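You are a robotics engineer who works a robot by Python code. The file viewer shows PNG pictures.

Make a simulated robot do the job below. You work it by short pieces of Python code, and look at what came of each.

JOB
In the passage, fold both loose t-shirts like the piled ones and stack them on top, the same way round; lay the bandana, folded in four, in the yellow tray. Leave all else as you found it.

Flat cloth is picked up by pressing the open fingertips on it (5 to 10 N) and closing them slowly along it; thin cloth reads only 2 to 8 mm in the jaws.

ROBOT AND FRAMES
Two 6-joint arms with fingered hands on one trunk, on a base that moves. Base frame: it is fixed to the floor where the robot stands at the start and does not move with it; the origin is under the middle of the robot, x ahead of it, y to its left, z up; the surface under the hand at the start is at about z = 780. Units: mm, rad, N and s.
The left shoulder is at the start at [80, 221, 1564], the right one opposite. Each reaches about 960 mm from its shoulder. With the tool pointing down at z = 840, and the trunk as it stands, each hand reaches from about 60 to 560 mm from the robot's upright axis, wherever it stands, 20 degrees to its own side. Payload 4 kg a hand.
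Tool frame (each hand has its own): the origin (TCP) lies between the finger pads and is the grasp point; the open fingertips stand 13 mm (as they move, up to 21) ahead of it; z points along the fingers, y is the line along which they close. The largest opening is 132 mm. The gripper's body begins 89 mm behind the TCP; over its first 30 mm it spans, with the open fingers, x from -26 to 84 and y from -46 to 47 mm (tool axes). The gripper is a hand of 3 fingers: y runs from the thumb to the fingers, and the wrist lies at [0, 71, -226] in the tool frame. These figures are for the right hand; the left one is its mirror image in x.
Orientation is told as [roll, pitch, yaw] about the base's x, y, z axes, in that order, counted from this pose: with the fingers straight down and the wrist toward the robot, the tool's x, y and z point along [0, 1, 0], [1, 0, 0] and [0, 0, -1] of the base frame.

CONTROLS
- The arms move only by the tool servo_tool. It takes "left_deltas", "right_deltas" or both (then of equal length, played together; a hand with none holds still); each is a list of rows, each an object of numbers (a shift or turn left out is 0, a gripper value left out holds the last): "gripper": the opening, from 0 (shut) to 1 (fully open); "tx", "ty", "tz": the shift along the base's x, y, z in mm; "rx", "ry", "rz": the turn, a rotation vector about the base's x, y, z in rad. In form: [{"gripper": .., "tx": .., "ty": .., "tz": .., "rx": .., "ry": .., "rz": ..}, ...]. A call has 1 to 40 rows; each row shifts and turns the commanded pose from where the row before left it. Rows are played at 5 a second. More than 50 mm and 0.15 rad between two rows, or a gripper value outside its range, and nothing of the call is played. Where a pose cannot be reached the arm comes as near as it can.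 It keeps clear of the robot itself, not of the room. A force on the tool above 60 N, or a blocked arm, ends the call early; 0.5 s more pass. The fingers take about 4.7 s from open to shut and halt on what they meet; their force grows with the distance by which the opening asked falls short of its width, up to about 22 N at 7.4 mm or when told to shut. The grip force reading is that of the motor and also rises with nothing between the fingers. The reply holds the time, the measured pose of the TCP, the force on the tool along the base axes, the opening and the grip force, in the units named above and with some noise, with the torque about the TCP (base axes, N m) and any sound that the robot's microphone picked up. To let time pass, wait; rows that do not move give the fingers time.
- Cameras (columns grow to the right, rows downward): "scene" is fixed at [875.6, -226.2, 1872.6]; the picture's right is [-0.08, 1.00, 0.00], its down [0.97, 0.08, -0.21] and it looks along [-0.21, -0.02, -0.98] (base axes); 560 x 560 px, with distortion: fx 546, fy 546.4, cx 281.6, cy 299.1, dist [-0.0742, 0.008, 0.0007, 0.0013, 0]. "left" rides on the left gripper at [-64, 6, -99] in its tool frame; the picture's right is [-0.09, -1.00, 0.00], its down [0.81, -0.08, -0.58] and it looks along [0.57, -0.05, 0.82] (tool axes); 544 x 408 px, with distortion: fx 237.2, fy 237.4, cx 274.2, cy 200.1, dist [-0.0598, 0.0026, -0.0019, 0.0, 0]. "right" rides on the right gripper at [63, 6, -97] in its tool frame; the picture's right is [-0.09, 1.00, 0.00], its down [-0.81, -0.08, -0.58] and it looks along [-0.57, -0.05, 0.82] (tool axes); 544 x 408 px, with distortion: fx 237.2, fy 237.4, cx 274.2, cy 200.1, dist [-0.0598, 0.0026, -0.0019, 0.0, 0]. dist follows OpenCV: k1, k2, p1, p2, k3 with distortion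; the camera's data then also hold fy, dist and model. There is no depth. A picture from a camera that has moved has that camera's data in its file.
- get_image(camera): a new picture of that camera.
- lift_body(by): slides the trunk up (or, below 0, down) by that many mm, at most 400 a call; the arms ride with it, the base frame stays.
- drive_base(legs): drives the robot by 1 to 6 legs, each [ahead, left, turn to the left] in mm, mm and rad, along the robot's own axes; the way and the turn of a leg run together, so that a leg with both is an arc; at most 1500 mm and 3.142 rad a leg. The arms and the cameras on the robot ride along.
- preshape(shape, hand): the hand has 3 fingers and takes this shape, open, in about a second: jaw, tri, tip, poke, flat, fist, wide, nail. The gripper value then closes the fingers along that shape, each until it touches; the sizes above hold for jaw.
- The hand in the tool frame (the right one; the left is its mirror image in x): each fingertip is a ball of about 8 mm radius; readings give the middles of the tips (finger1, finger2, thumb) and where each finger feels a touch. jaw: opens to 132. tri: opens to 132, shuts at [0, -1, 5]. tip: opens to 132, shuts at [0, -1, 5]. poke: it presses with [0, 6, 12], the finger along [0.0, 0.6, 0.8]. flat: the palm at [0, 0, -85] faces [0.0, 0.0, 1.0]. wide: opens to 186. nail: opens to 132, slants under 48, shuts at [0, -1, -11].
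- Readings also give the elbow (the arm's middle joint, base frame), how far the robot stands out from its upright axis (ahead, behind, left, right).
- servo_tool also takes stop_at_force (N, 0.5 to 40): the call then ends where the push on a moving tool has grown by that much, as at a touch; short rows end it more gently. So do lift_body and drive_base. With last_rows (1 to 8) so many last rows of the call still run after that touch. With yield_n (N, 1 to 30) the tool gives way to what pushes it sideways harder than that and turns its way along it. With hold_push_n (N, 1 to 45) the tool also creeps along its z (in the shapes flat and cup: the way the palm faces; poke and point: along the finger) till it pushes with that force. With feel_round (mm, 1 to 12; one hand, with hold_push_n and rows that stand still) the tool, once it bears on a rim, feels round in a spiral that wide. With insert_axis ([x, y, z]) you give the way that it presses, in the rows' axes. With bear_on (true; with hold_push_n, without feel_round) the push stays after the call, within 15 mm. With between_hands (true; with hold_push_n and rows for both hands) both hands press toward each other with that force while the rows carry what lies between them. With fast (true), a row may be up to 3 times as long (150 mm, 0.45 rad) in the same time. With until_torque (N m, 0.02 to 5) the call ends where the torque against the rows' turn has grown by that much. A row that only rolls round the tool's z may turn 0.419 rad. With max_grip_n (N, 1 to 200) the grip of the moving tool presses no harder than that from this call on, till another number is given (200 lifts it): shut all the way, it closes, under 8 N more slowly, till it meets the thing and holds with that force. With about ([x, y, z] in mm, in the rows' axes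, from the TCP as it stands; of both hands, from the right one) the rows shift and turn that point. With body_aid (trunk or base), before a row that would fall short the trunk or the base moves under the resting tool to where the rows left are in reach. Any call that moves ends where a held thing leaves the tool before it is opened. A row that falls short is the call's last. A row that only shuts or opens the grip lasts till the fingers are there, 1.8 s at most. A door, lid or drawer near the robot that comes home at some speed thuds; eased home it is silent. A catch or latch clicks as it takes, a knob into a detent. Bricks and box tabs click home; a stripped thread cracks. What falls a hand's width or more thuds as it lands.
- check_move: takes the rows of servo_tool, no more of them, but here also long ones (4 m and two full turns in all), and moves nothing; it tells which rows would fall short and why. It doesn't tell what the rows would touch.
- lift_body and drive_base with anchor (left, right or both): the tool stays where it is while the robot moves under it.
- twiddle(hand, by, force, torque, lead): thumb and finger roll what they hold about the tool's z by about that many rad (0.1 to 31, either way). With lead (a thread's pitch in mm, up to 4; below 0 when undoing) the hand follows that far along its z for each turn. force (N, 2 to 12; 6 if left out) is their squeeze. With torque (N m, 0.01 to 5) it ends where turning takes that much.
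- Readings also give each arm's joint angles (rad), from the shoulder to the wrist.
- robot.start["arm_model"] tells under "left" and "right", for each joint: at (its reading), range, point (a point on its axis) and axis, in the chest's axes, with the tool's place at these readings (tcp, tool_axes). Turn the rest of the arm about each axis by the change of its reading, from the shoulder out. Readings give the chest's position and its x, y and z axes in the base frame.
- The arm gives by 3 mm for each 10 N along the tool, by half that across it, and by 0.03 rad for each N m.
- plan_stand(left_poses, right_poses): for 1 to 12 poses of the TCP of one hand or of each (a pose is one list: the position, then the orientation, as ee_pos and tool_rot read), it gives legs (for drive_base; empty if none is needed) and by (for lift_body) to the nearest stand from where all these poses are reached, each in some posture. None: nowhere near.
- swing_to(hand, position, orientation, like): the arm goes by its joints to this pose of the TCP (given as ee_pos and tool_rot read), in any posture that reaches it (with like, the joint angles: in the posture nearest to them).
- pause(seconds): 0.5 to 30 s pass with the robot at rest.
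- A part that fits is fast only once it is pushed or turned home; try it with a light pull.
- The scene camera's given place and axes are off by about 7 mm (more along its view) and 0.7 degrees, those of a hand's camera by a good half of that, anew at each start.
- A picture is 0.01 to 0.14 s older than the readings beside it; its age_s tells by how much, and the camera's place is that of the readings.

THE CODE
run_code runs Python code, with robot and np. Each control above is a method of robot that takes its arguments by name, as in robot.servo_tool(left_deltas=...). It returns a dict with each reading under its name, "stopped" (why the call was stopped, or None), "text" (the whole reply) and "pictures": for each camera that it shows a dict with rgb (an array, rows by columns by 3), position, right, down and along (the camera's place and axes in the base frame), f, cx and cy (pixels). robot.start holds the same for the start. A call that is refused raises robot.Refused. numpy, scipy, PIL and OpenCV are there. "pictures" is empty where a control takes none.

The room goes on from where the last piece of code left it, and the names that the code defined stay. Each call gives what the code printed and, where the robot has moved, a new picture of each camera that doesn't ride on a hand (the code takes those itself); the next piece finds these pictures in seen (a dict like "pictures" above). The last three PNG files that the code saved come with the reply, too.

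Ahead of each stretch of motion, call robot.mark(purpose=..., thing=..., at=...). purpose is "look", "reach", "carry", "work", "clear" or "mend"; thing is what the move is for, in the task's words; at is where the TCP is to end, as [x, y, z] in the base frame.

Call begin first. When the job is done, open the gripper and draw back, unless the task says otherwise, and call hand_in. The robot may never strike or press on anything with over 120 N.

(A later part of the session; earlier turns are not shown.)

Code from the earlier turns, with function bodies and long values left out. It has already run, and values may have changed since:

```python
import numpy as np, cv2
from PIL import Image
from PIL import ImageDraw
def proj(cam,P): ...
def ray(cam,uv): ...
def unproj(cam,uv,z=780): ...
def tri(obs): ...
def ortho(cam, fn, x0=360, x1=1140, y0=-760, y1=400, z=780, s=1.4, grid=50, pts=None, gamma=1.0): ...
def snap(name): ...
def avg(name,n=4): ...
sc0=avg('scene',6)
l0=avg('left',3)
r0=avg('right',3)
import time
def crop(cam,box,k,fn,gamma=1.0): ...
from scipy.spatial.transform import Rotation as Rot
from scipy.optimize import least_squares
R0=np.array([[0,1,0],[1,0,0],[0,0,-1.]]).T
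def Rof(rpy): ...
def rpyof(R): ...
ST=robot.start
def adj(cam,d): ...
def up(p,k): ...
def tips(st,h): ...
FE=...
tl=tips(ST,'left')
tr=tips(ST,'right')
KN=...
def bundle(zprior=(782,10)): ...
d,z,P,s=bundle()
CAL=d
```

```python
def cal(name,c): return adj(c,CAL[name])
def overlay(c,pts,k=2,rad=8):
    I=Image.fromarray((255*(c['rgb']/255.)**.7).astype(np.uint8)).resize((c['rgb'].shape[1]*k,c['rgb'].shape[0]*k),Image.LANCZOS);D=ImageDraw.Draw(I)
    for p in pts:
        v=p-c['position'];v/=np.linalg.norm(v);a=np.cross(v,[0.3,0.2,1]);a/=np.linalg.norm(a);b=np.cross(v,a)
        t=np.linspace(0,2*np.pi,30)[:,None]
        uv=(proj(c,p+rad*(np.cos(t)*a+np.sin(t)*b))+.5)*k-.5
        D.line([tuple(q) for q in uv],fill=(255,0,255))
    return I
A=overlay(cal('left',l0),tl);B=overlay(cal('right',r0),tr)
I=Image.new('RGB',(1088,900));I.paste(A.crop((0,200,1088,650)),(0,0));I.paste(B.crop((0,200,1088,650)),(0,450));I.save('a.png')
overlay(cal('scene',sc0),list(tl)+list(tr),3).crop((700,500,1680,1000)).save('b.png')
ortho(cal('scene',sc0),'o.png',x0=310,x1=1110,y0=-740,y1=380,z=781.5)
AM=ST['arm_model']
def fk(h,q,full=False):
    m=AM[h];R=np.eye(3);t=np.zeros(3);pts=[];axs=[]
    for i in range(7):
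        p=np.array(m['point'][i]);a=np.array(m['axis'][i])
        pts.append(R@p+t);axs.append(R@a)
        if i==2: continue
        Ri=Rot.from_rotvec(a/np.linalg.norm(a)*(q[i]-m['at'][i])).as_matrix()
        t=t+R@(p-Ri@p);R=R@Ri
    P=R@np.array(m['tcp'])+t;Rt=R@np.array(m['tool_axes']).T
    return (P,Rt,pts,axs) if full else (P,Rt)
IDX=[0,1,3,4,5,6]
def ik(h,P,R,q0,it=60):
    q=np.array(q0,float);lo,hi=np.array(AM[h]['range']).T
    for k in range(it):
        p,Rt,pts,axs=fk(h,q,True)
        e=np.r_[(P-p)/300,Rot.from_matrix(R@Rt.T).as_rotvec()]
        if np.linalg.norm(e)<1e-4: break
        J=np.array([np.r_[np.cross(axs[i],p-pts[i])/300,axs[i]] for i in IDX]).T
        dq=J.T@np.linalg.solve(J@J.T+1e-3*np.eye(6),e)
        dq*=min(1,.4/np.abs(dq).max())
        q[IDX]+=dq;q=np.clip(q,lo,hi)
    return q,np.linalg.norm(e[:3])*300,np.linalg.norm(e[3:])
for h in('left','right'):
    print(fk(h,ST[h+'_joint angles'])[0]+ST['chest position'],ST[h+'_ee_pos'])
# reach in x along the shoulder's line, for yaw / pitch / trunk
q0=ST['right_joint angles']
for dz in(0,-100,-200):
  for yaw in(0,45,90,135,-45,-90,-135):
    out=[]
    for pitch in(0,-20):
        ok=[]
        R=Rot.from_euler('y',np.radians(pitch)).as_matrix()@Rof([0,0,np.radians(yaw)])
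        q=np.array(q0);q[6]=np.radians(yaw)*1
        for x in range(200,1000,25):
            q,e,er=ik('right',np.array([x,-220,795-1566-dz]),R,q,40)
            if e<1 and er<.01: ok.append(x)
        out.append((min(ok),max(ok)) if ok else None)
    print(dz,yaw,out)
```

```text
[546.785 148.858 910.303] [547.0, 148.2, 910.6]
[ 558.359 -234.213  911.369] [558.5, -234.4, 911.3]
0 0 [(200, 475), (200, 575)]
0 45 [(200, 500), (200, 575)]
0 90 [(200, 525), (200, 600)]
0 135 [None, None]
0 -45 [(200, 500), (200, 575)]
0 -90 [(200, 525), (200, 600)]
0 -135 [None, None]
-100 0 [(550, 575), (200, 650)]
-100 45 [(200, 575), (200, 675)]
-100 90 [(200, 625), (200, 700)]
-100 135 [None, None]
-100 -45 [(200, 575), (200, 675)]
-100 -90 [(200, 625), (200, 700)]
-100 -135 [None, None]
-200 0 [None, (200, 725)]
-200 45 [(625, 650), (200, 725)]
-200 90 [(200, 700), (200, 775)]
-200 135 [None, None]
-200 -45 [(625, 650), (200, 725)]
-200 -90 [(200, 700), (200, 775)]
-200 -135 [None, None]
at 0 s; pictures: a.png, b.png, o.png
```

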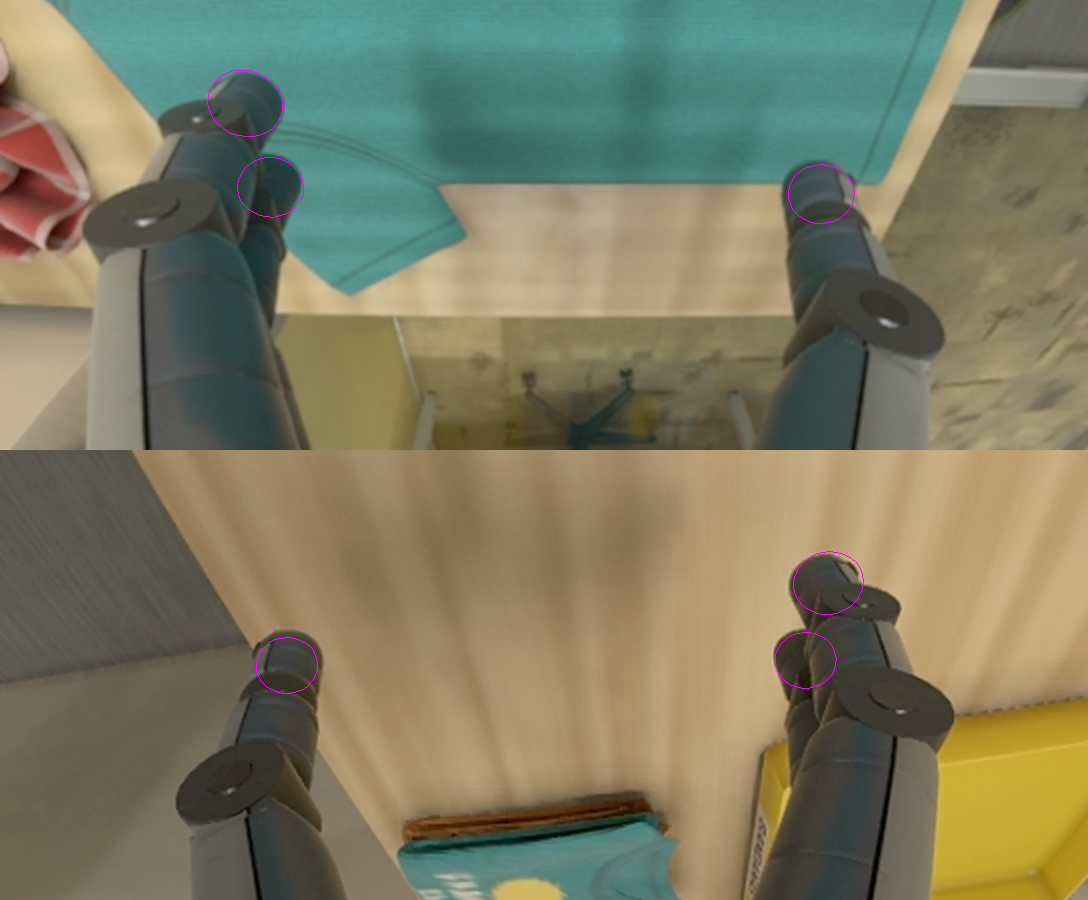

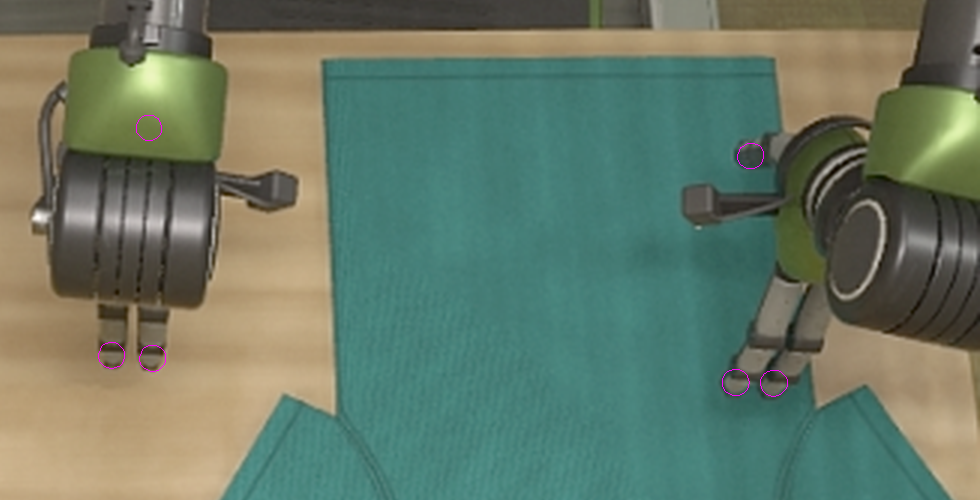

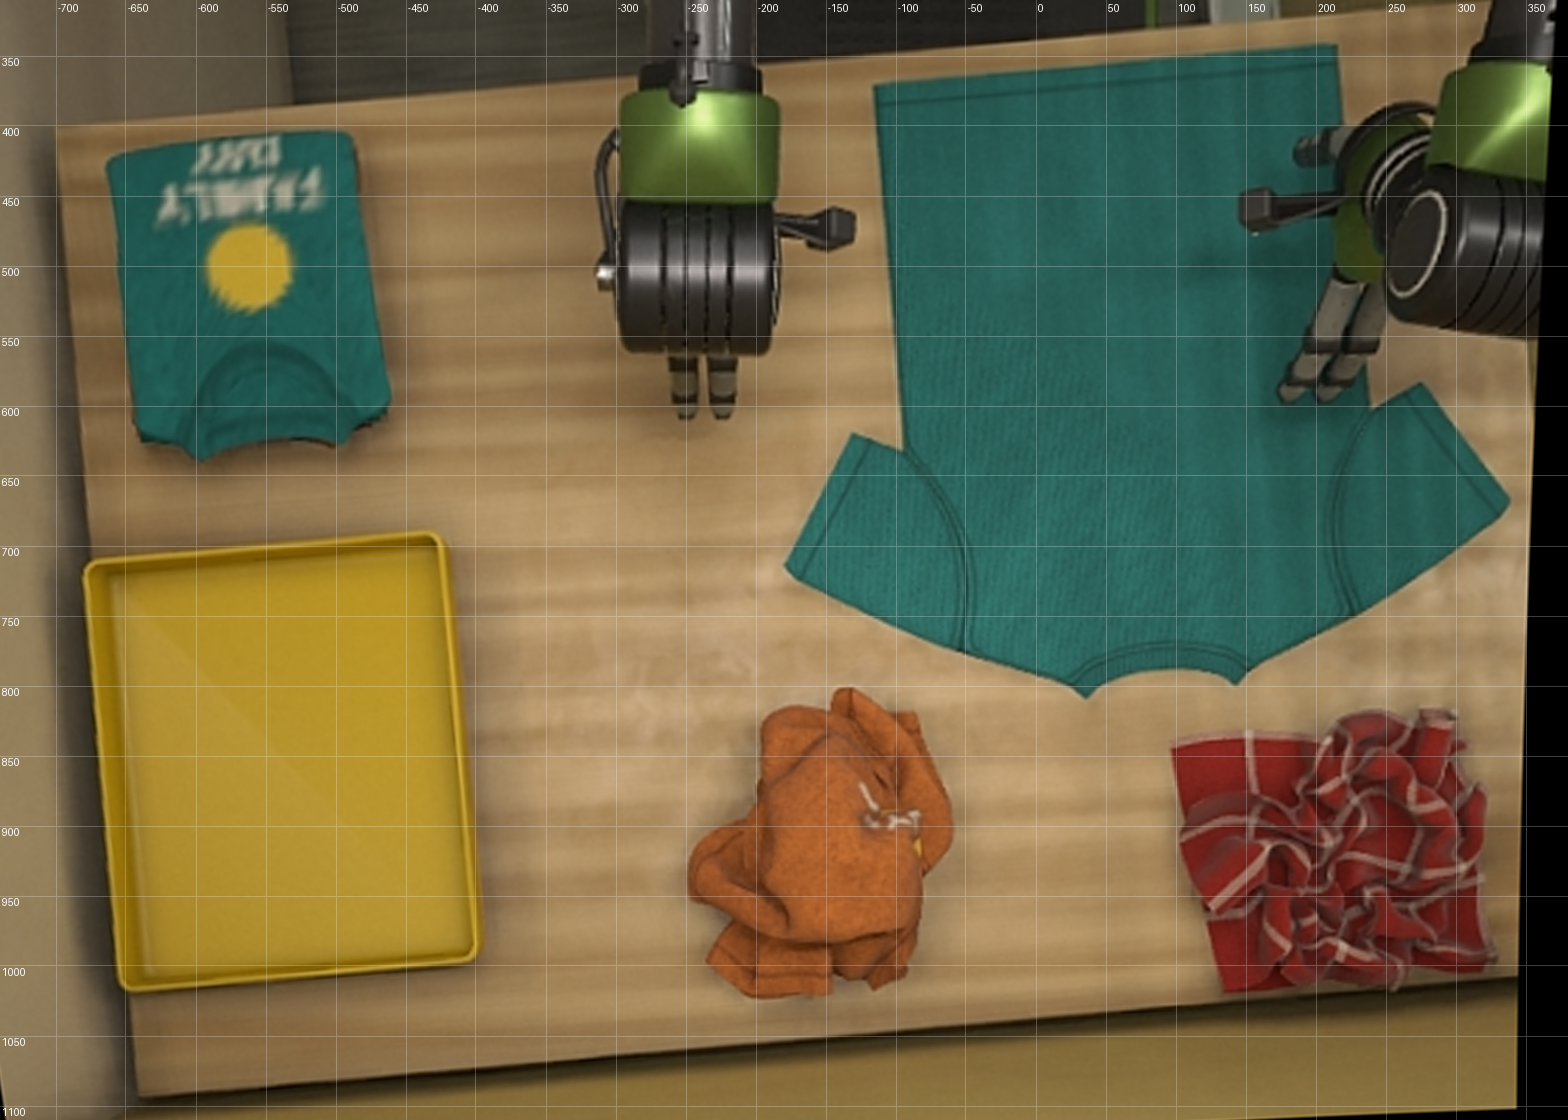

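```python
def show(r):
    print({k:v for k,v in r.items() if k not in('pictures',)})
for pose in ([850,110,795,0,0,0],[1000,140,795,0,0,0],[1000,140,795,0,-0.6,0],[700,-150,795,0,0,1.57],[700,-150,795,0,0,-1.57],[450,-560,830,0,0,0],[850,-540,800,0,0,0]):
    try:
        r=robot.plan_stand(left_poses=[pose]) if pose[1]>0 else robot.plan_stand(right_poses=[pose])
        print(pose,r['text'])
    except Exception as e: print(pose,'ERR',e)
def ikm(h,P,R,n=25,seed=0):
    rs=np.random.RandomState(seed);lo,hi=np.array(AM[h]['range']).T;out=[]
    for k in range(n):
        q=np.array(AM[h]['at']);q[4:]=rs.uniform(lo[4:],hi[4:])
        q,e,er=ik(h,P,R,q,50)
        if e<1 and er<.01 and not any(np.abs(q-o).max()<.1 for o in out): out.append(q)
    return out
for yaw in(0,45,90,120,150,170,180,-45,-90,-120,-150,-170):
    print(yaw,[q.round(2) for q in ikm('right',np.array([480,-220,795-1466]),Rof([0,0,np.radians(yaw)]),10)])
```

```text
[850, 110, 795, 0, 0, 0] legs: None
by: None
[1000, 140, 795, 0, 0, 0] legs: None
by: None
[1000, 140, 795, 0, -0.6, 0] legs: [[150.0, -225.0, 0.0], [0.0, 0.0, -0.524]]
by: -400.0
[700, -150, 795, 0, 0, 1.57] legs: [[0.0, 0.0, 0.524]]
by: -300.0
[700, -150, 795, 0, 0, -1.57] legs: [[0.0, 0.0, 0.262]]
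by: -400.0
[450, -560, 830, 0, 0, 0] legs: [[225.0, -300.0, 0.0]]
by: 0.0
[850, -540, 800, 0, 0, 0] legs: None
by: None
0 []
45 [array([-0.11,  0.23,  0.  ,  1.19,  2.69,  1.97,  2.41]), array([-0.11,  0.23,  0.  ,  1.19, -0.45, -1.97, -0.73])]
90 [array([-0.18,  0.09,  0.  ,  1.37,  2.46,  1.6 ,  1.77]), array([-0.18,  0.09,  0.  ,  1.37, -0.69, -1.6 , -1.37])]
120 [array([-0.17, -0.01,  0.  ,  1.49,  2.46,  1.27,  1.35])]
150 [array([-0.11, -0.09,  0.  ,  1.57,  2.66,  0.95,  0.81]), array([-0.11, -0.09,  0.  ,  1.57, -0.48, -0.95, -2.34])]
170 [array([-0.04, -0.11,  0.  ,  1.6 , -0.19, -0.81, -2.85])]
180 []
-45 [array([ 0.11,  0.23,  0.  ,  1.19,  0.45, -1.97,  0.74]), array([ 0.11,  0.23,  0.  ,  1.19, -2.69,  1.97, -2.41])]
-90 [array([ 0.17,  0.09,  0.  ,  1.37,  0.69, -1.6 ,  1.37]), array([ 0.17,  0.09,  0.  ,  1.37, -2.46,  1.6 , -1.77])]
-120 [array([ 0.16, -0.01,  0.  ,  1.49,  0.68, -1.27,  1.79]), array([ 0.16, -0.01,  0.  ,  1.49, -2.46,  1.27, -1.35])]
-150 [array([ 0.1 , -0.09,  0.  ,  1.57,  0.48, -0.95,  2.34]), array([ 0.1 , -0.09,  0.  ,  1.57, -2.66,  0.95, -0.8 ])]
-170 [array([ 0.04, -0.11,  0.  ,  1.6 ,  0.19, -0.81,  2.85])]
at 0 s; pictures: scene
```

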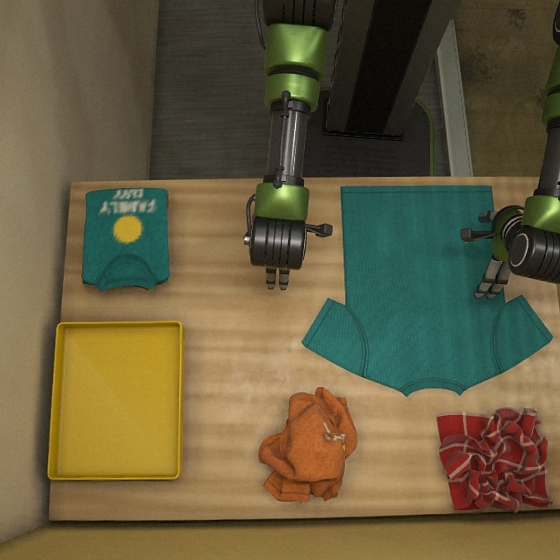

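```python
import re
stands=set()
t0=time.time()
for y in range(-650,351,100):
  for x,hand in((600,'left'),(600,'right'),(700,'left'),(700,'right')):
    poses=[[x,y,795,0,0,0],[x-200,y,795,0,0,0]]
    try:
        r=robot.plan_stand(**{hand+'_poses':poses})
        lg=r['legs']
        if lg is not None:
            a=np.sum(np.array(lg).reshape(-1,3),0); stands.add(tuple(a.round(2)))
    except Exception as e: print('ERR',e)
    if time.time()-t0>100: break
print(sorted(stands,key=lambda s:s[1]),time.time()-t0)
```

```text
[(np.float64(225.0), np.float64(-375.0), np.float64(-1.05)), (np.float64(225.0), np.float64(-375.0), np.float64(-0.52)), (np.float64(225.0), np.float64(-375.0), np.float64(0.0)), (np.float64(225.0), np.float64(-375.0), np.float64(-0.26)), (np.float64(225.0), np.float64(-300.0), np.float64(-1.05)), (np.float64(225.0), np.float64(-300.0), np.float64(-0.52)), (np.float64(225.0), np.float64(-300.0), np.float64(0.52)), (np.float64(225.0), np.float64(-300.0), np.float64(0.0)), (np.float64(225.0), np.float64(-300.0), np.float64(1.05)), (np.float64(225.0), np.float64(-300.0), np.float64(0.26)), (np.float64(225.0), np.float64(-300.0), np.float64(-0.26)), (np.float64(225.0), np.float64(-300.0), np.float64(1.57)), (np.float64(150.0), np.float64(-225.0), np.float64(-0.26)), (np.float64(150.0), np.float64(-225.0), np.float64(0.52)), (np.float64(525.0), np.float64(825.0), np.float64(0.0)), (np.float64(375.0), np.float64(825.0), np.float64(0.0)), (np.float64(600.0), np.float64(825.0), np.float64(0.0)), (np.float64(450.0), np.float64(825.0), np.float64(0.0))] 16.375433921813965
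at 0 s; pictures: scene
```

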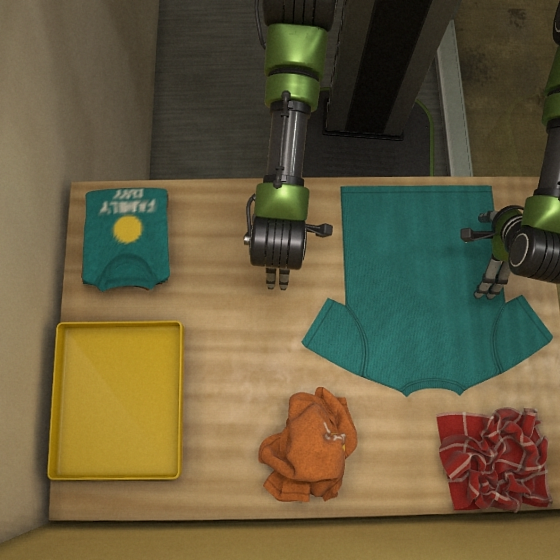

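```python
t0=time.time();res={}
for y in range(-500,401,100):
  for x in(590,620,650,680,720,760):
    poses=lambda yy:[[x,yy,795,0,0,0],[x-200,yy,795,0,0,0]]
    try:
        r=robot.plan_stand(left_poses=poses(y+200),right_poses=poses(y-200))
        lg=r['legs']
        a=None if lg is None else tuple(float(v) for v in np.sum(np.array(lg).reshape(-1,3),0).round(2))
        res[(x,y)]=(a,r['by'])
    except Exception as e: print('ERR',e)
  print(y,[res.get((x,y)) for x in(590,620,650,680,720,760)])
  if time.time()-t0>100: break
```

```text
-500 [((225.0, -375.0, 0.0), 0.0), ((225.0, -375.0, 0.0), 0.0), (None, None), (None, None), (None, None), (None, None)]
-400 [((225.0, -375.0, 0.0), 0.0), ((225.0, -375.0, 0.0), 0.0), (None, None), (None, None), (None, None), (None, None)]
-300 [((225.0, -300.0, 0.0), 0.0), ((225.0, -300.0, 0.0), 0.0), ((225.0, -300.0, 0.0), 0.0), (None, None), (None, None), (None, None)]
-200 [((225.0, -300.0, 0.0), 0.0), ((225.0, -300.0, 0.0), 0.0), (None, None), (None, None), (None, None), (None, None)]
-100 [((225.0, -375.0, 0.0), -100.0), ((225.0, -375.0, 0.0), -100.0), ((225.0, -375.0, 0.0), -100.0), (None, None), (None, None), (None, None)]
0 [((225.0, -300.0, 0.0), -100.0), ((225.0, -300.0, 0.0), -100.0), (None, None), (None, None), (None, None), (None, None)]
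100 [(None, None), (None, None), (None, None), (None, None), (None, None), (None, None)]
200 [(None, None), (None, None), (None, None), (None, None), (None, None), (None, None)]
300 [((525.0, 825.0, 0.0), -300.0), ((525.0, 825.0, 0.0), -300.0), (None, None), ((600.0, 825.0, 0.0), -300.0), (None, None), (None, None)]
400 [((450.0, 825.0, 0.0), -200.0), ((525.0, 825.0, 0.0), -200.0), ((525.0, 825.0, 0.0), -200.0), ((525.0, 825.0, 0.0), -200.0), ((600.0, 825.0, 0.0), -200.0), (None, None)]
at 0 s; pictures: scene
```

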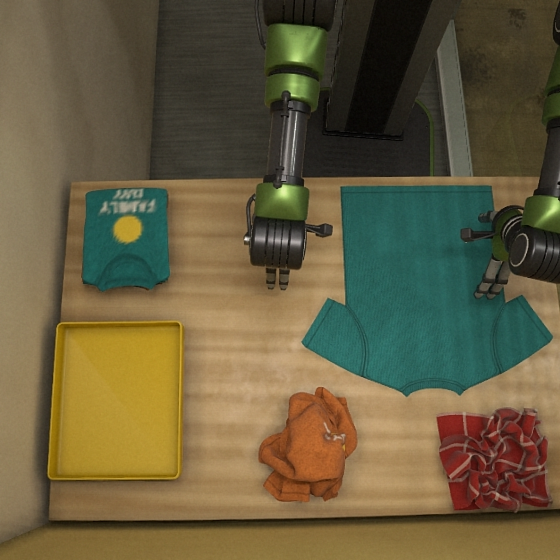

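```python
SC=cal('scene',sc0); ZT=781.5
a=unproj(SC,up((215,547),3),ZT);b=unproj(SC,up((1600,530),3),ZT);c_=unproj(SC,up((148,1560),3),ZT);d_=unproj(SC,up((1600,1530),3),ZT)
print(a,b,c_,d_,np.degrees(np.arctan2(a[0]-b[0],b[1]-a[1])),np.degrees(np.arctan2(c_[1]-a[1],c_[0]-a[0])),np.degrees(np.arctan2(c_[0]-d_[0],d_[1]-c_[1])))
TH=np.radians(4.9); RT=Rot.from_euler('z',TH).as_matrix()
def B(p): return np.asarray(p,float)@RT.T   # table -> base
def T(p): return np.asarray(p,float)@RT     # base -> table
def top(cam,fn,u0=310,u1=1070,v0=-760,v1=340,z=None,s=1.4,grid=50,pts=None,gamma=0.85):
    z=ZT if z is None else z
    c=dict(cam)
    for k in('position','right','down','along'): c[k]=T(cam[k])
    return ortho(c,fn,u0,u1,v0,v1,z,s,grid,pts,gamma)
def px(cam,uv,k=1,z=None): return T(unproj(cam,up(uv,k),ZT if z is None else z))
top(SC,'o.png')
top(SC,'a.png',320,620,-760,-480,z=809,s=3.5,grid=20)
for n,uv in dict(hemR=(1023,561),hemL=(1475,557),pitR=(1037,917),pitL=(1515,908),cuffR=(985,894),tipR=(905,1026),cuffL=(1564,885),tipL=(1658,1013),colR=(1221,1190),colL=(1383,1187),shR=(1092,1130),shL=(1503,1120)).items(): print(n,px(SC,uv,3).round(1))
```

```text
[ 402.343 -699.7    781.5  ] [311.286 310.924 781.5  ] [1093.377 -639.675  781.5  ] [1011.781  291.004  781.5  ] 5.1483965892147445 4.964355330091527 5.010489916761939
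hemR [ 361.1 -146.2  781.5]
hemL [358.7 185.7 781.5]
pitR [ 622.9 -147.4  781.5]
pitL [620.9 186.2 781.5]
cuffR [ 606.4 -182.4  781.5]
tipR [ 696.5 -239.3  781.5]
cuffL [605.  223.1 781.5]
tipL [696.  280.  781.5]
colR [809.1 -32.5 781.5]
colL [809.4  76.7 781.5]
shR [ 768.  -116.5  781.5]
shL [766.8 162.8 781.5]
at 0 s; pictures: o.png, a.png
```

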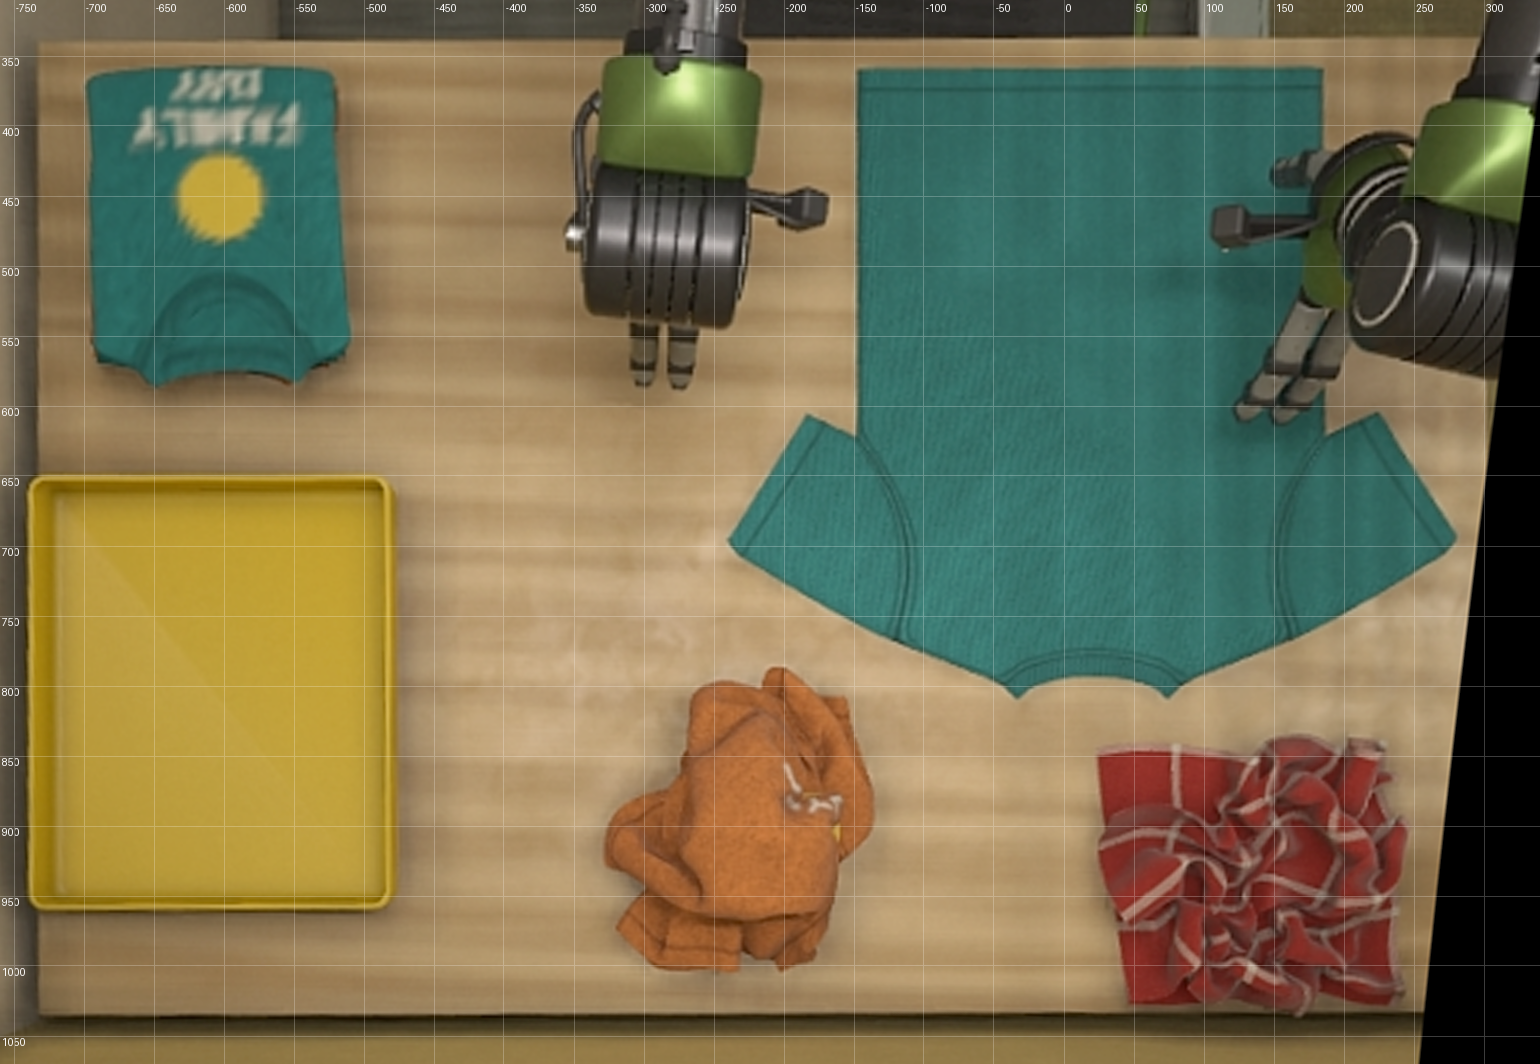

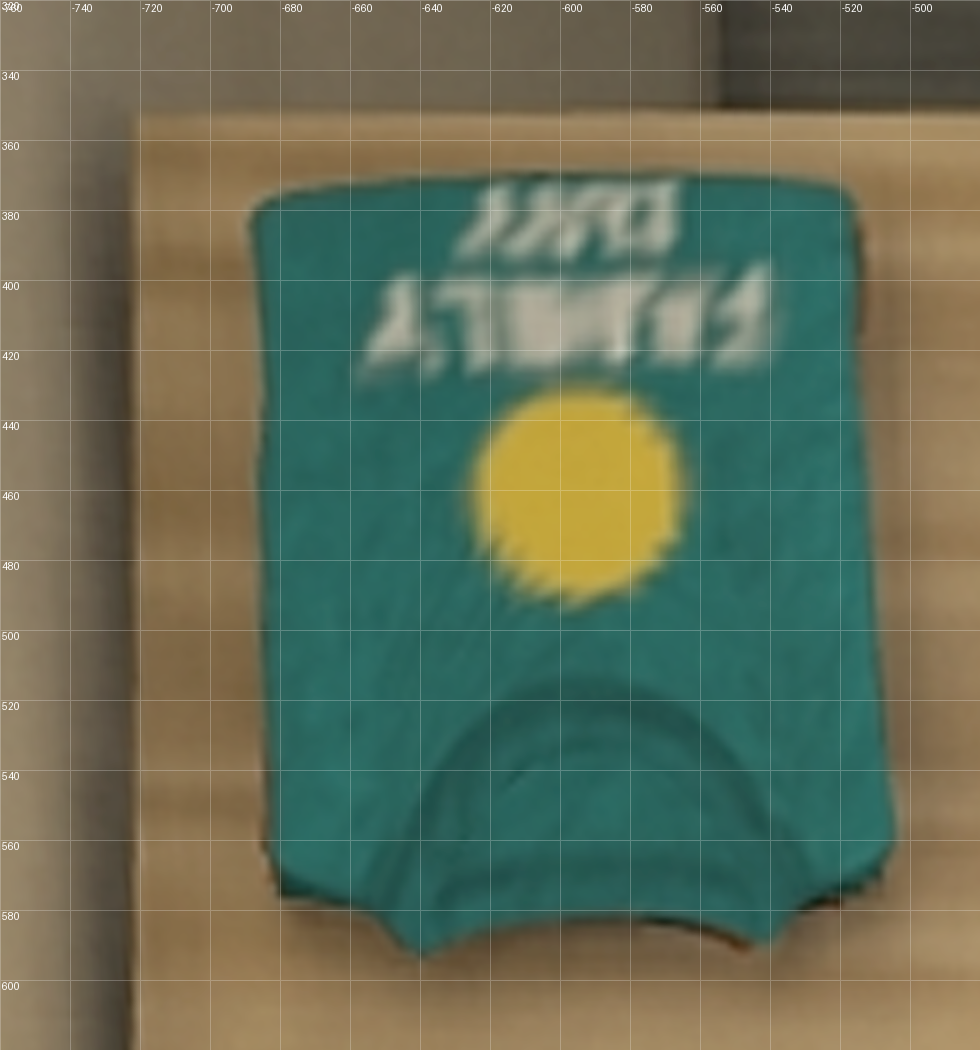

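```python
from scipy.interpolate import PchipInterpolator
S=dict(ST)      # latest readings
def upd(r):
    for k,v in r.items():
        if k not in('pictures','text'): S[k]=v
    return r
def RP(p):
    # p=[u,v,z,yaw,lean_u,lean_v] (deg); lean = where the hand's body leans to, from the TCP
    lu,lv=np.radians(p[4]),np.radians(p[5])
    return RT@Rot.from_rotvec([-lv,lu,0]).as_matrix()@Rot.from_euler('z',np.radians(p[3])).as_matrix()@R0
PAR={'left':[0,0,0,-4.9,0,0],'right':[0,0,0,-4.9,0,0]}
GAP={'left':132.,'right':132.}
def cur(h):
    p=T(S[h+'_ee_pos']);R=Rof(S[h+'_tool_rot'])
    f=lambda a:Rot.from_matrix(RP([0,0,0,*a])@R.T).as_rotvec()
    a=least_squares(f,PAR[h][3:6]).x
    return np.r_[p,a]
def path(h,wps,start=None,g0=None):
    # wps: rows [u,v,z,yaw,lu,lv,gap]; None keeps the value before
    W=[np.r_[cur(h) if start is None else start[:6],GAP[h] if g0 is None else g0]]
    for w in wps:
        w=list(w)+[None]*(7-len(w));W.append(np.array([W[-1][i] if w[i] is None else w[i] for i in range(7)],float))
    return np.array(W)
def sample(Ws,step=30,rstep=0.11,ease=True,gstep=None):
    n=len(next(iter(Ws.values())))
    seg=np.zeros(n-1)
    for W in Ws.values():
        for i in range(n-1):
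            ang=np.linalg.norm(np.radians(W[i+1,3:6]-W[i,3:6]))
            seg[i]=max(seg[i],np.linalg.norm(W[i+1,:3]-W[i,:3])/step,ang/rstep,abs(W[i+1,6]-W[i,6])/(gstep or 5.6),0.3)
    t=np.r_[0,np.cumsum(seg)];N=int(np.ceil(t[-1]))+(2 if ease else 0)
    while True:
        w=np.ones(N)
        if ease and N>=4: w[[0,-1]]=.35;w[[1,-2]]=.75
        tt=np.r_[0,np.cumsum(w)]/w.sum()*t[-1]
        out={h:PchipInterpolator(t,W)(tt) for h,W in Ws.items()}
        ok=True
        for Q in out.values():
            for a,b in zip(Q[:-1],Q[1:]):
                if np.linalg.norm(b[:3]-a[:3])>49 or Rot.from_matrix(RP(b)@RP(a).T).magnitude()>.147: ok=False
        if ok: return out
        N+=1
def torows(Q,grip=True):
    rows=[]
    for a,b in zip(Q[:-1],Q[1:]):
        d=B(b[:3]-a[:3]);rv=Rot.from_matrix(RP(b)@RP(a).T).as_rotvec()
        r=dict(tx=float(d[0]),ty=float(d[1]),tz=float(d[2]),rx=float(rv[0]),ry=float(rv[1]),rz=float(rv[2]))
        if grip and abs(Q[-1,6]-Q[0,6])+np.ptp(Q[:,6])>0.01: r['gripper']=float(np.clip(b[6]/132,0,1))
        rows.append(r)
    return rows
def chest(dz=0,base=None):
    C=np.array(S['chest position'],float);A=np.array(S['chest axes']).T
    if base is not None:
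        x,y,th=base;A=Rot.from_euler('z',th).as_matrix();C=np.array([x,y,C[2]])+A@np.array([9,2,0])
    return C+[0,0,dz],A
def iktest(h,Q,dz=0,base=None,q0=None,verbose=True):
    C,A=chest(dz,base);q=np.array(S[h+'_joint angles'] if q0 is None else q0,float);bad=[];qs=[]
    for i,p in enumerate(Q):
        q,e,er=ik(h,A.T@(B(p[:3])-C),A.T@RP(p),q,80);qs.append(q.copy())
        if e>1 or er>.01: bad.append((i,round(e),round(er,2)))
    qs=np.array(qs)
    if verbose: print(h,'bad',bad,'| elbow min %.2f wrist max %.2f jump %.2f'%(qs[:,3].min(),np.abs(qs[:,5]).max(),np.abs(np.diff(qs,axis=0)).max() if len(qs)>1 else 0))
    return qs,bad
def brief(r=None):
    for h in('left','right'):
        print(h,cur(h).round(1),'F',S[h+'_contact_force'],'gap',S[h+'_finger_gap'],'grip',S[h+'_gripper_force'])
    print('t',S['clock'],'stopped',S.get('stopped'),'chest z',S['chest position'][2],'base',S['robot x, y, heading'])
    if r is not None:
        for ln in r['text'].split('\n'):
            if not re.match(r'(clock|left_(ee|tool|contact|ft|finger_gap|gripper|shape|joint|elbow|fingertips)|right_(ee|tool|contact|ft|finger_gap|gripper|shape|joint|elbow|fingertips)|trunk|robot x|stands|chest)',ln) and ln.strip(): print('  >',ln)
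def go(L=None,R=None,step=35,rstep=.12,dry=False,ease=True,gstep=None,quiet=False,**kw):
    Ws={h:path(h,w) for h,w in(('left',L),('right',R)) if w is not None}
    Qs=sample(Ws,step,rstep,ease,gstep);rows={h:torows(Q) for h,Q in Qs.items()};n=len(next(iter(rows.values())))
    if dry:
        for h,Q in Qs.items(): iktest(h,Q)
        k=int(np.ceil(n/40));Qk={h:np.vstack([Q[:-1:k],Q[-1:]]) for h,Q in Qs.items()}
        print(n,'rows;',robot.check_move(**{h+'_deltas':torows(Q) for h,Q in Qk.items()})['text']);return Qs
    k=int(np.ceil(n/40));m=int(np.ceil(n/k))
    for i in range(0,n,m):
        r=upd(robot.servo_tool(**{h+'_deltas':v[i:i+m] for h,v in rows.items()},**kw))
        for h,Q in Qs.items():
            j=min(i+m,n);PAR[h]=list(Q[j,:6]);GAP[h]=Q[j,6]
        if r['stopped']: break
    if not quiet: brief(r)
    return r
def mark(purpose,thing,at): robot.mark(purpose=purpose,thing=thing,at=[float(round(x,1)) for x in B(at[:3])])
# reach test for both side folds
fR={'right':[[690,-177,795,-90,0,0,0],[690,-150,860,-90,0,0],[690,-60,900,-90,-10,15],[690,45,815,-90,-20,40]],'left':[[385,-112,795,90,0,0,0],[385,-100,830,90,0,0],[385,-60,850,90,0,15],[385,-15,810,90,0,35]]}
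fL={'left':[[690,216,795,90,0,0,0],[690,190,860,90,0,0],[690,100,900,90,-10,-15],[690,-5,815,90,-20,-40]],'right':[[385,151,795,-90,0,0,0],[385,140,830,-90,0,0],[385,100,850,-90,0,-15],[385,55,810,-90,0,-35]]}
for dz in(-220,-260,-300):
  print(dz)
  for F in(fR,fL):
    for h,w in F.items():
        Q=sample({h:path(h,w[1:],start=w[0],g0=0)})[h]
        sg=np.sign(w[0][3]);iktest(h,Q,dz,q0=[0,.5,0,1,-.7*sg,-1.6,-1.37*sg])
```

```text
-220
right bad [(13, 11, np.float64(0.01))] | elbow min 0.23 wrist max 1.63 jump 0.47
left bad [] | elbow min 1.82 wrist max 1.47 jump 0.15
left bad [(0, 180, np.float64(1.94)), (1, 190, np.float64(2.0)), (2, 166, np.float64(1.82)), (3, 166, np.float64(1.85)), (4, 155, np.float64(1.72)), (5, 162, np.float64(1.78)), (6, 141, np.float64(1.55)), (7, 135, np.float64(1.49)), (8, 132, np.float64(1.45)), (9, 129, np.float64(1.41)), (10, 125, np.float64(1.37)), (11, 119, np.float64(1.3)), (12, 112, np.float64(1.23)), (13, 104, np.float64(1.14))] | elbow min 0.03 wrist max 1.57 jump 0.62
right bad [] | elbow min 1.61 wrist max 1.42 jump 0.15
-260
right bad [] | elbow min 0.45 wrist max 1.71 jump 0.22
left bad [] | elbow min 1.91 wrist max 1.57 jump 0.15
left bad [(0, 164, np.float64(1.83)), (1, 166, np.float64(1.86)), (2, 161, np.float64(1.78)), (3, 158, np.float64(1.75)), (4, 164, np.float64(1.81)), (5, 143, np.float64(1.57)), (6, 136, np.float64(1.49)), (7, 132, np.float64(1.45)), (8, 129, np.float64(1.42)), (9, 127, np.float64(1.39)), (10, 124, np.float64(1.36)), (11, 119, np.float64(1.31)), (12, 114, np.float64(1.25)), (13, 111, np.float64(1.22))] | elbow min 0.07 wrist max 1.68 jump 0.53
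right bad [] | elbow min 1.71 wrist max 1.51 jump 0.14
-300
right bad [] | elbow min 0.68 wrist max 1.79 jump 0.17
left bad [] | elbow min 1.99 wrist max 1.67 jump 0.14
left bad [] | elbow min 1.14 wrist max 1.92 jump 0.13
right bad [] | elbow min 1.79 wrist max 1.61 jump 0.14
at 0 s; pictures: none, as the robot has not moved
```

```python
_ik=ik
def ik(h,P,R,q0,it=60):
    q,e,er=_ik(h,P,R,q0,it)
    if e>1 or er>.01:
        q1=np.array(q0,float);q1[3]=max(q1[3],1.3);q1[1]=.3
        q1[0]=np.arctan2(P[1]-(221 if h=='left' else -221),P[0]-77)*(1 if h=='left' else -1)
        q2,e2,er2=_ik(h,P,R,q1,it)
        if e2+300*er2<e+300*er-1: return q2,e2,er2
    return q,e,er
mark('reach','teal t-shirt',[690,-194,795])
L=[[390,-105,865,90,0,0,38]];Rr=[[545,-235,890,-90,0,0,38]]
go(L,Rr,dry=True)
r=go(L,Rr)
print(S['left_fingertips'],S['right_fingertips'])
r=upd(robot.lift_body(by=-270,anchor='both'));brief(r)
```

```text
left bad [] | elbow min 0.79 wrist max 2.01 jump 0.12
right bad [] | elbow min 0.72 wrist max 2.00 jump 0.08
19 rows; every row is in reach
left fingertips at the last pose, as now bent (base frame): [[402.0, 3.0, 859.0], [378.0, 1.0, 859.0], [403.0, -147.0, 860.0]]
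right fingertips at the last pose, as now bent (base frame): [[581.0, -260.0, 886.0], [557.0, -262.0, 886.0], [556.0, -113.0, 886.0]]
left [ 389.5 -105.2  863.9   89.9   -0.2    0. ] F [-0.4, 0.6, 0.5] gap 37.1 grip 0.0
right [ 545.2 -235.   890.7  -89.7    0.2    0.1] F [-0.4, -0.7, 0.2] gap 38.4 grip 0.1
t 5.0 stopped None chest z 1566.0 base [-6.4, -2.3, -0.003]
  > left joints allow a turn about the tool's z of: [5.411, -0.524]
  > right joints allow a turn about the tool's z of: [1.396, -4.538]
[[-12.0, 26.9, 6.7], [12.4, 27.3, 6.4], [0.0, -27.3, 3.8]] [[11.8, 27.8, 5.4], [-12.2, 27.3, 4.2], [0.1, -27.8, 3.6]]
left [ 389.  -105.4  864.4   90.    -0.2    0. ] F [-0.2, 0.1, 0.3] gap 37.1 grip 0.1
right [ 544.7 -235.2  890.6  -89.7    0.1    0.1] F [0.1, -0.3, 0.0] gap 38.4 grip 0.0
t 8.7 stopped None chest z 1363.8 base [-6.4, -2.3, -0.003]
  > right hand out of reach, approached as far as the arm can: row 1
at 9 s; pictures: scene
```

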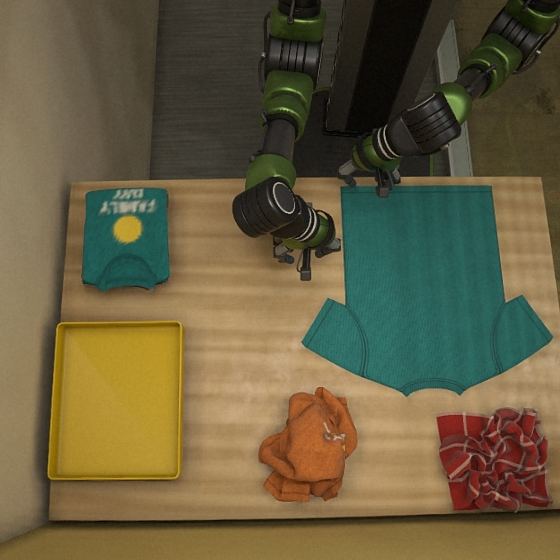

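```python
print(S['left_joint angles'],S['right_joint angles'])
L=[[386,-117,870,90,0,0]];Rr=[[688,-196,870,-90,0,0]]
go(L,Rr,dry=True)
r=go(L,Rr)
r=upd(robot.lift_body(by=-50));brief(r)
def cam(n,k=2): return cal(n,avg(n,k))
def big(c,fn,k=2,gamma=.8):
    I=Image.fromarray((255*(c['rgb']/255.)**gamma).astype(np.uint8)).resize((c['rgb'].shape[1]*k,c['rgb'].shape[0]*k),Image.LANCZOS)
    if fn: I.save(fn)
    return I
def both(fn='h.png',k=2):
    global CL,CR
    CL=cam('left');CR=cam('right')
    a=big(CL,None,k);b=big(CR,None,k);I=Image.new('RGB',(a.width*2,a.height));I.paste(a,(0,0));I.paste(b,(a.width,0));I.save(fn)
both()
top(CL,'a.png',320,480,-220,-20,s=4,grid=20);top(CR,'b.png',600,780,-300,-100,s=4,grid=20)
```

```text
[-0.623, 0.035, 0.0, 1.943, 0.51, -1.487, 2.363] [0.075, 0.335, 0.0, 1.627, 0.757, -1.972, 1.71]
left bad [] | elbow min 1.93 wrist max 1.49 jump 0.01
right bad [] | elbow min 0.86 wrist max 1.97 jump 0.16
7 rows; every row is in reach
left fingertips at the last pose, as now bent (base frame): [[404.0, -56.0, 864.0], [380.0, -58.0, 864.0], [397.0, -112.0, 865.0]]
right fingertips at the last pose, as now bent (base frame): [[716.0, -162.0, 865.0], [692.0, -164.0, 865.0], [700.0, -108.0, 866.0]]
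left [ 386.2 -116.8  869.3   89.9    0.4   -0.1] F [-0.6, 0.7, 0.5] gap 37.1 grip 0.1
right [ 687.8 -195.6  869.7  -90.2   -0.1    0.1] F [-0.3, -0.5, 0.0] gap 38.4 grip 0.0
t 10.5 stopped None chest z 1363.8 base [-6.4, -2.3, -0.003]
  > left joints allow a turn about the tool's z of: [0.873, -0.524]
  > right joints allow a turn about the tool's z of: [1.396, -0.698]
left [ 385.8 -117.6  820.3   89.9    0.3   -0. ] F [-0.8, 0.2, 0.5] gap 37.1 grip 0.1
right [ 687.5 -195.3  819.6  -90.2   -0.2    0.1] F [0.0, 0.1, 0.0] gap 38.4 grip 0.0
t 11.7 stopped None chest z 1313.8 base [-6.4, -2.3, -0.003]
at 12 s; pictures: scene, a.png, b.png
```

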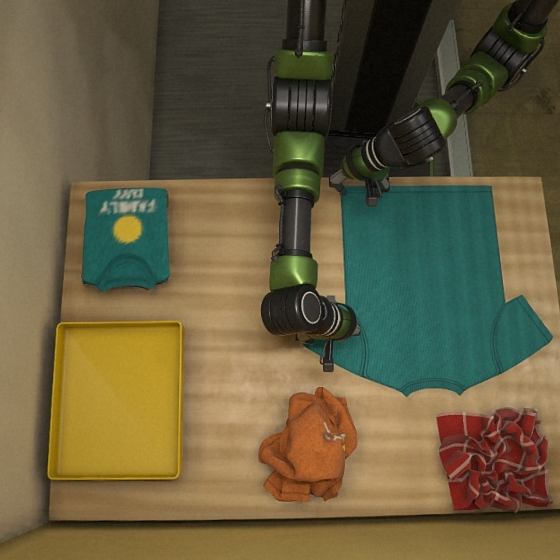

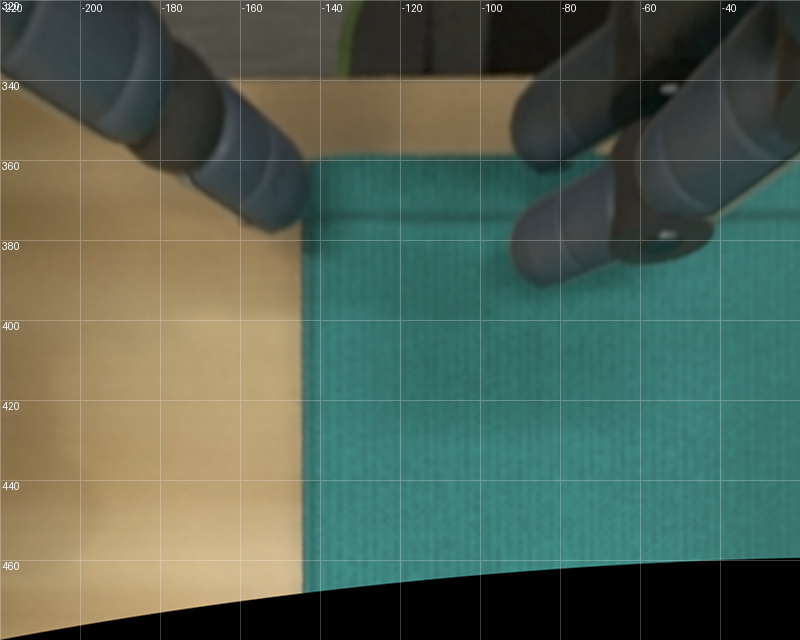

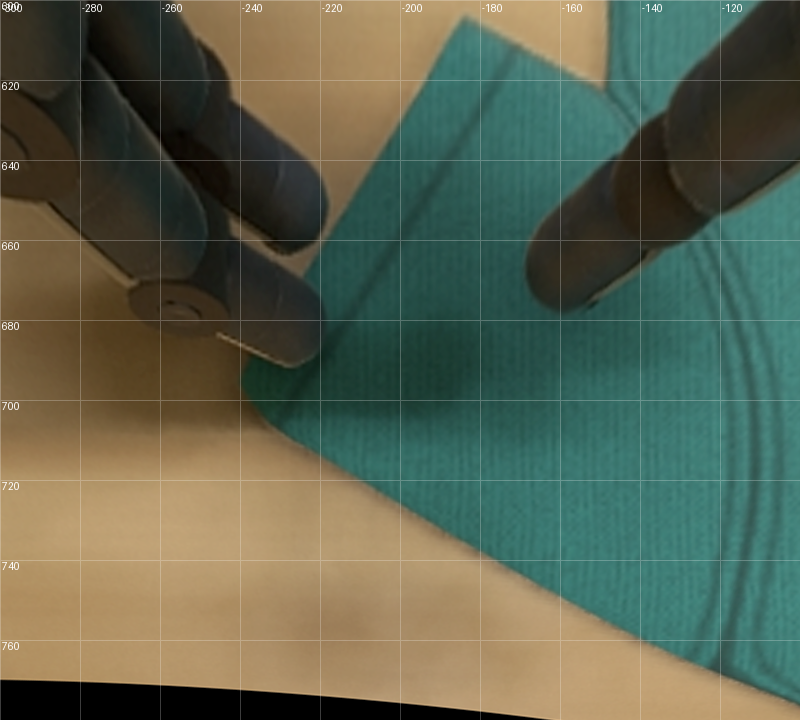

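```python
r=go([[385,-113,801,90,0,-2]],[[688,-196,801,-90,0,1]],step=15)
r=upd(robot.servo_tool(left_deltas=[{}]*7,right_deltas=[{}]*7,hold_push_n=7));brief(r)
def rowsT(d,n,g0=None,g1=None):
    d=B(np.array(d,float))/n;out=[]
    for i in range(n):
        r=dict(tx=float(d[0]),ty=float(d[1]),tz=float(d[2]))
        if g0 is not None: r['gripper']=float((g0+(g1-g0)*(i+1)/n)/132)
        out.append(r)
    return out
r=upd(robot.servo_tool(left_deltas=rowsT([0,17,0],10,38,0)+[{}]*3,right_deltas=rowsT([0,17,0],10,38,0)+[{}]*3,hold_push_n=7));brief(r)
GAP['left']=GAP['right']=0
print(S['left_fingertips'],S['right_fingertips'])
both()
```

```text
left [ 385.1 -112.4  800.2   89.9   -0.    -2. ] F [-0.4, -0.2, 1.0] gap 37.1 grip 0.1
right [ 688.2 -196.6  801.   -90.1    0.     1. ] F [0.1, 0.2, 0.3] gap 38.4 grip 0.0
t 12.9 stopped None chest z 1313.9 base [-6.4, -2.3, -0.003]
  > left joints allow a turn about the tool's z of: [0.873, -0.524]
  > right joints allow a turn about the tool's z of: [1.396, -0.524]
left [ 384.5 -112.6  795.7   89.9   -0.1   -1.7] F [-1.3, 0.0, 6.4] gap 39.1 grip 0.0
right [ 688.6 -196.2  796.1  -90.1    0.     0.8] F [-1.5, -0.4, 8.2] gap 37.7 grip 0.0
t 14.6 stopped None chest z 1313.9 base [-6.4, -2.3, -0.003]
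  > left_mean force: [-0.77, -0.06, 3.63]
  > right_mean force: [-0.68, -0.23, 4.96]
  > left joints allow a turn about the tool's z of: [0.873, -0.524]
  > right joints allow a turn about the tool's z of: [1.396, -0.349]
left [385.3 -96.3 792.4  89.9  -0.2  -1.8] F [0.4, -2.1, 7.3] gap 8.2 grip 22.2
right [ 689.5 -179.8  792.8  -90.1   -0.1    1. ] F [0.1, -2.3, 7.4] gap 8.5 grip 21.7
t 17.3 stopped None chest z 1313.9 base [-6.4, -2.3, -0.003]
  > left_mean force: [0.25, -1.88, 6.39]
  > right_mean force: [0.19, -2.08, 6.76]
  > left joints allow a turn about the tool's z of: [0.873, -0.524]
  > right joints allow a turn about the tool's z of: [1.396, -0.349]
[[-11.7, 5.9, 2.2], [11.9, 5.1, 2.4], [-0.5, -6.3, 0.4]] [[11.8, 6.6, 1.8], [-12.4, 6.9, 1.1], [-0.1, -5.4, -0.4]]
at 17 s; pictures: scene
```

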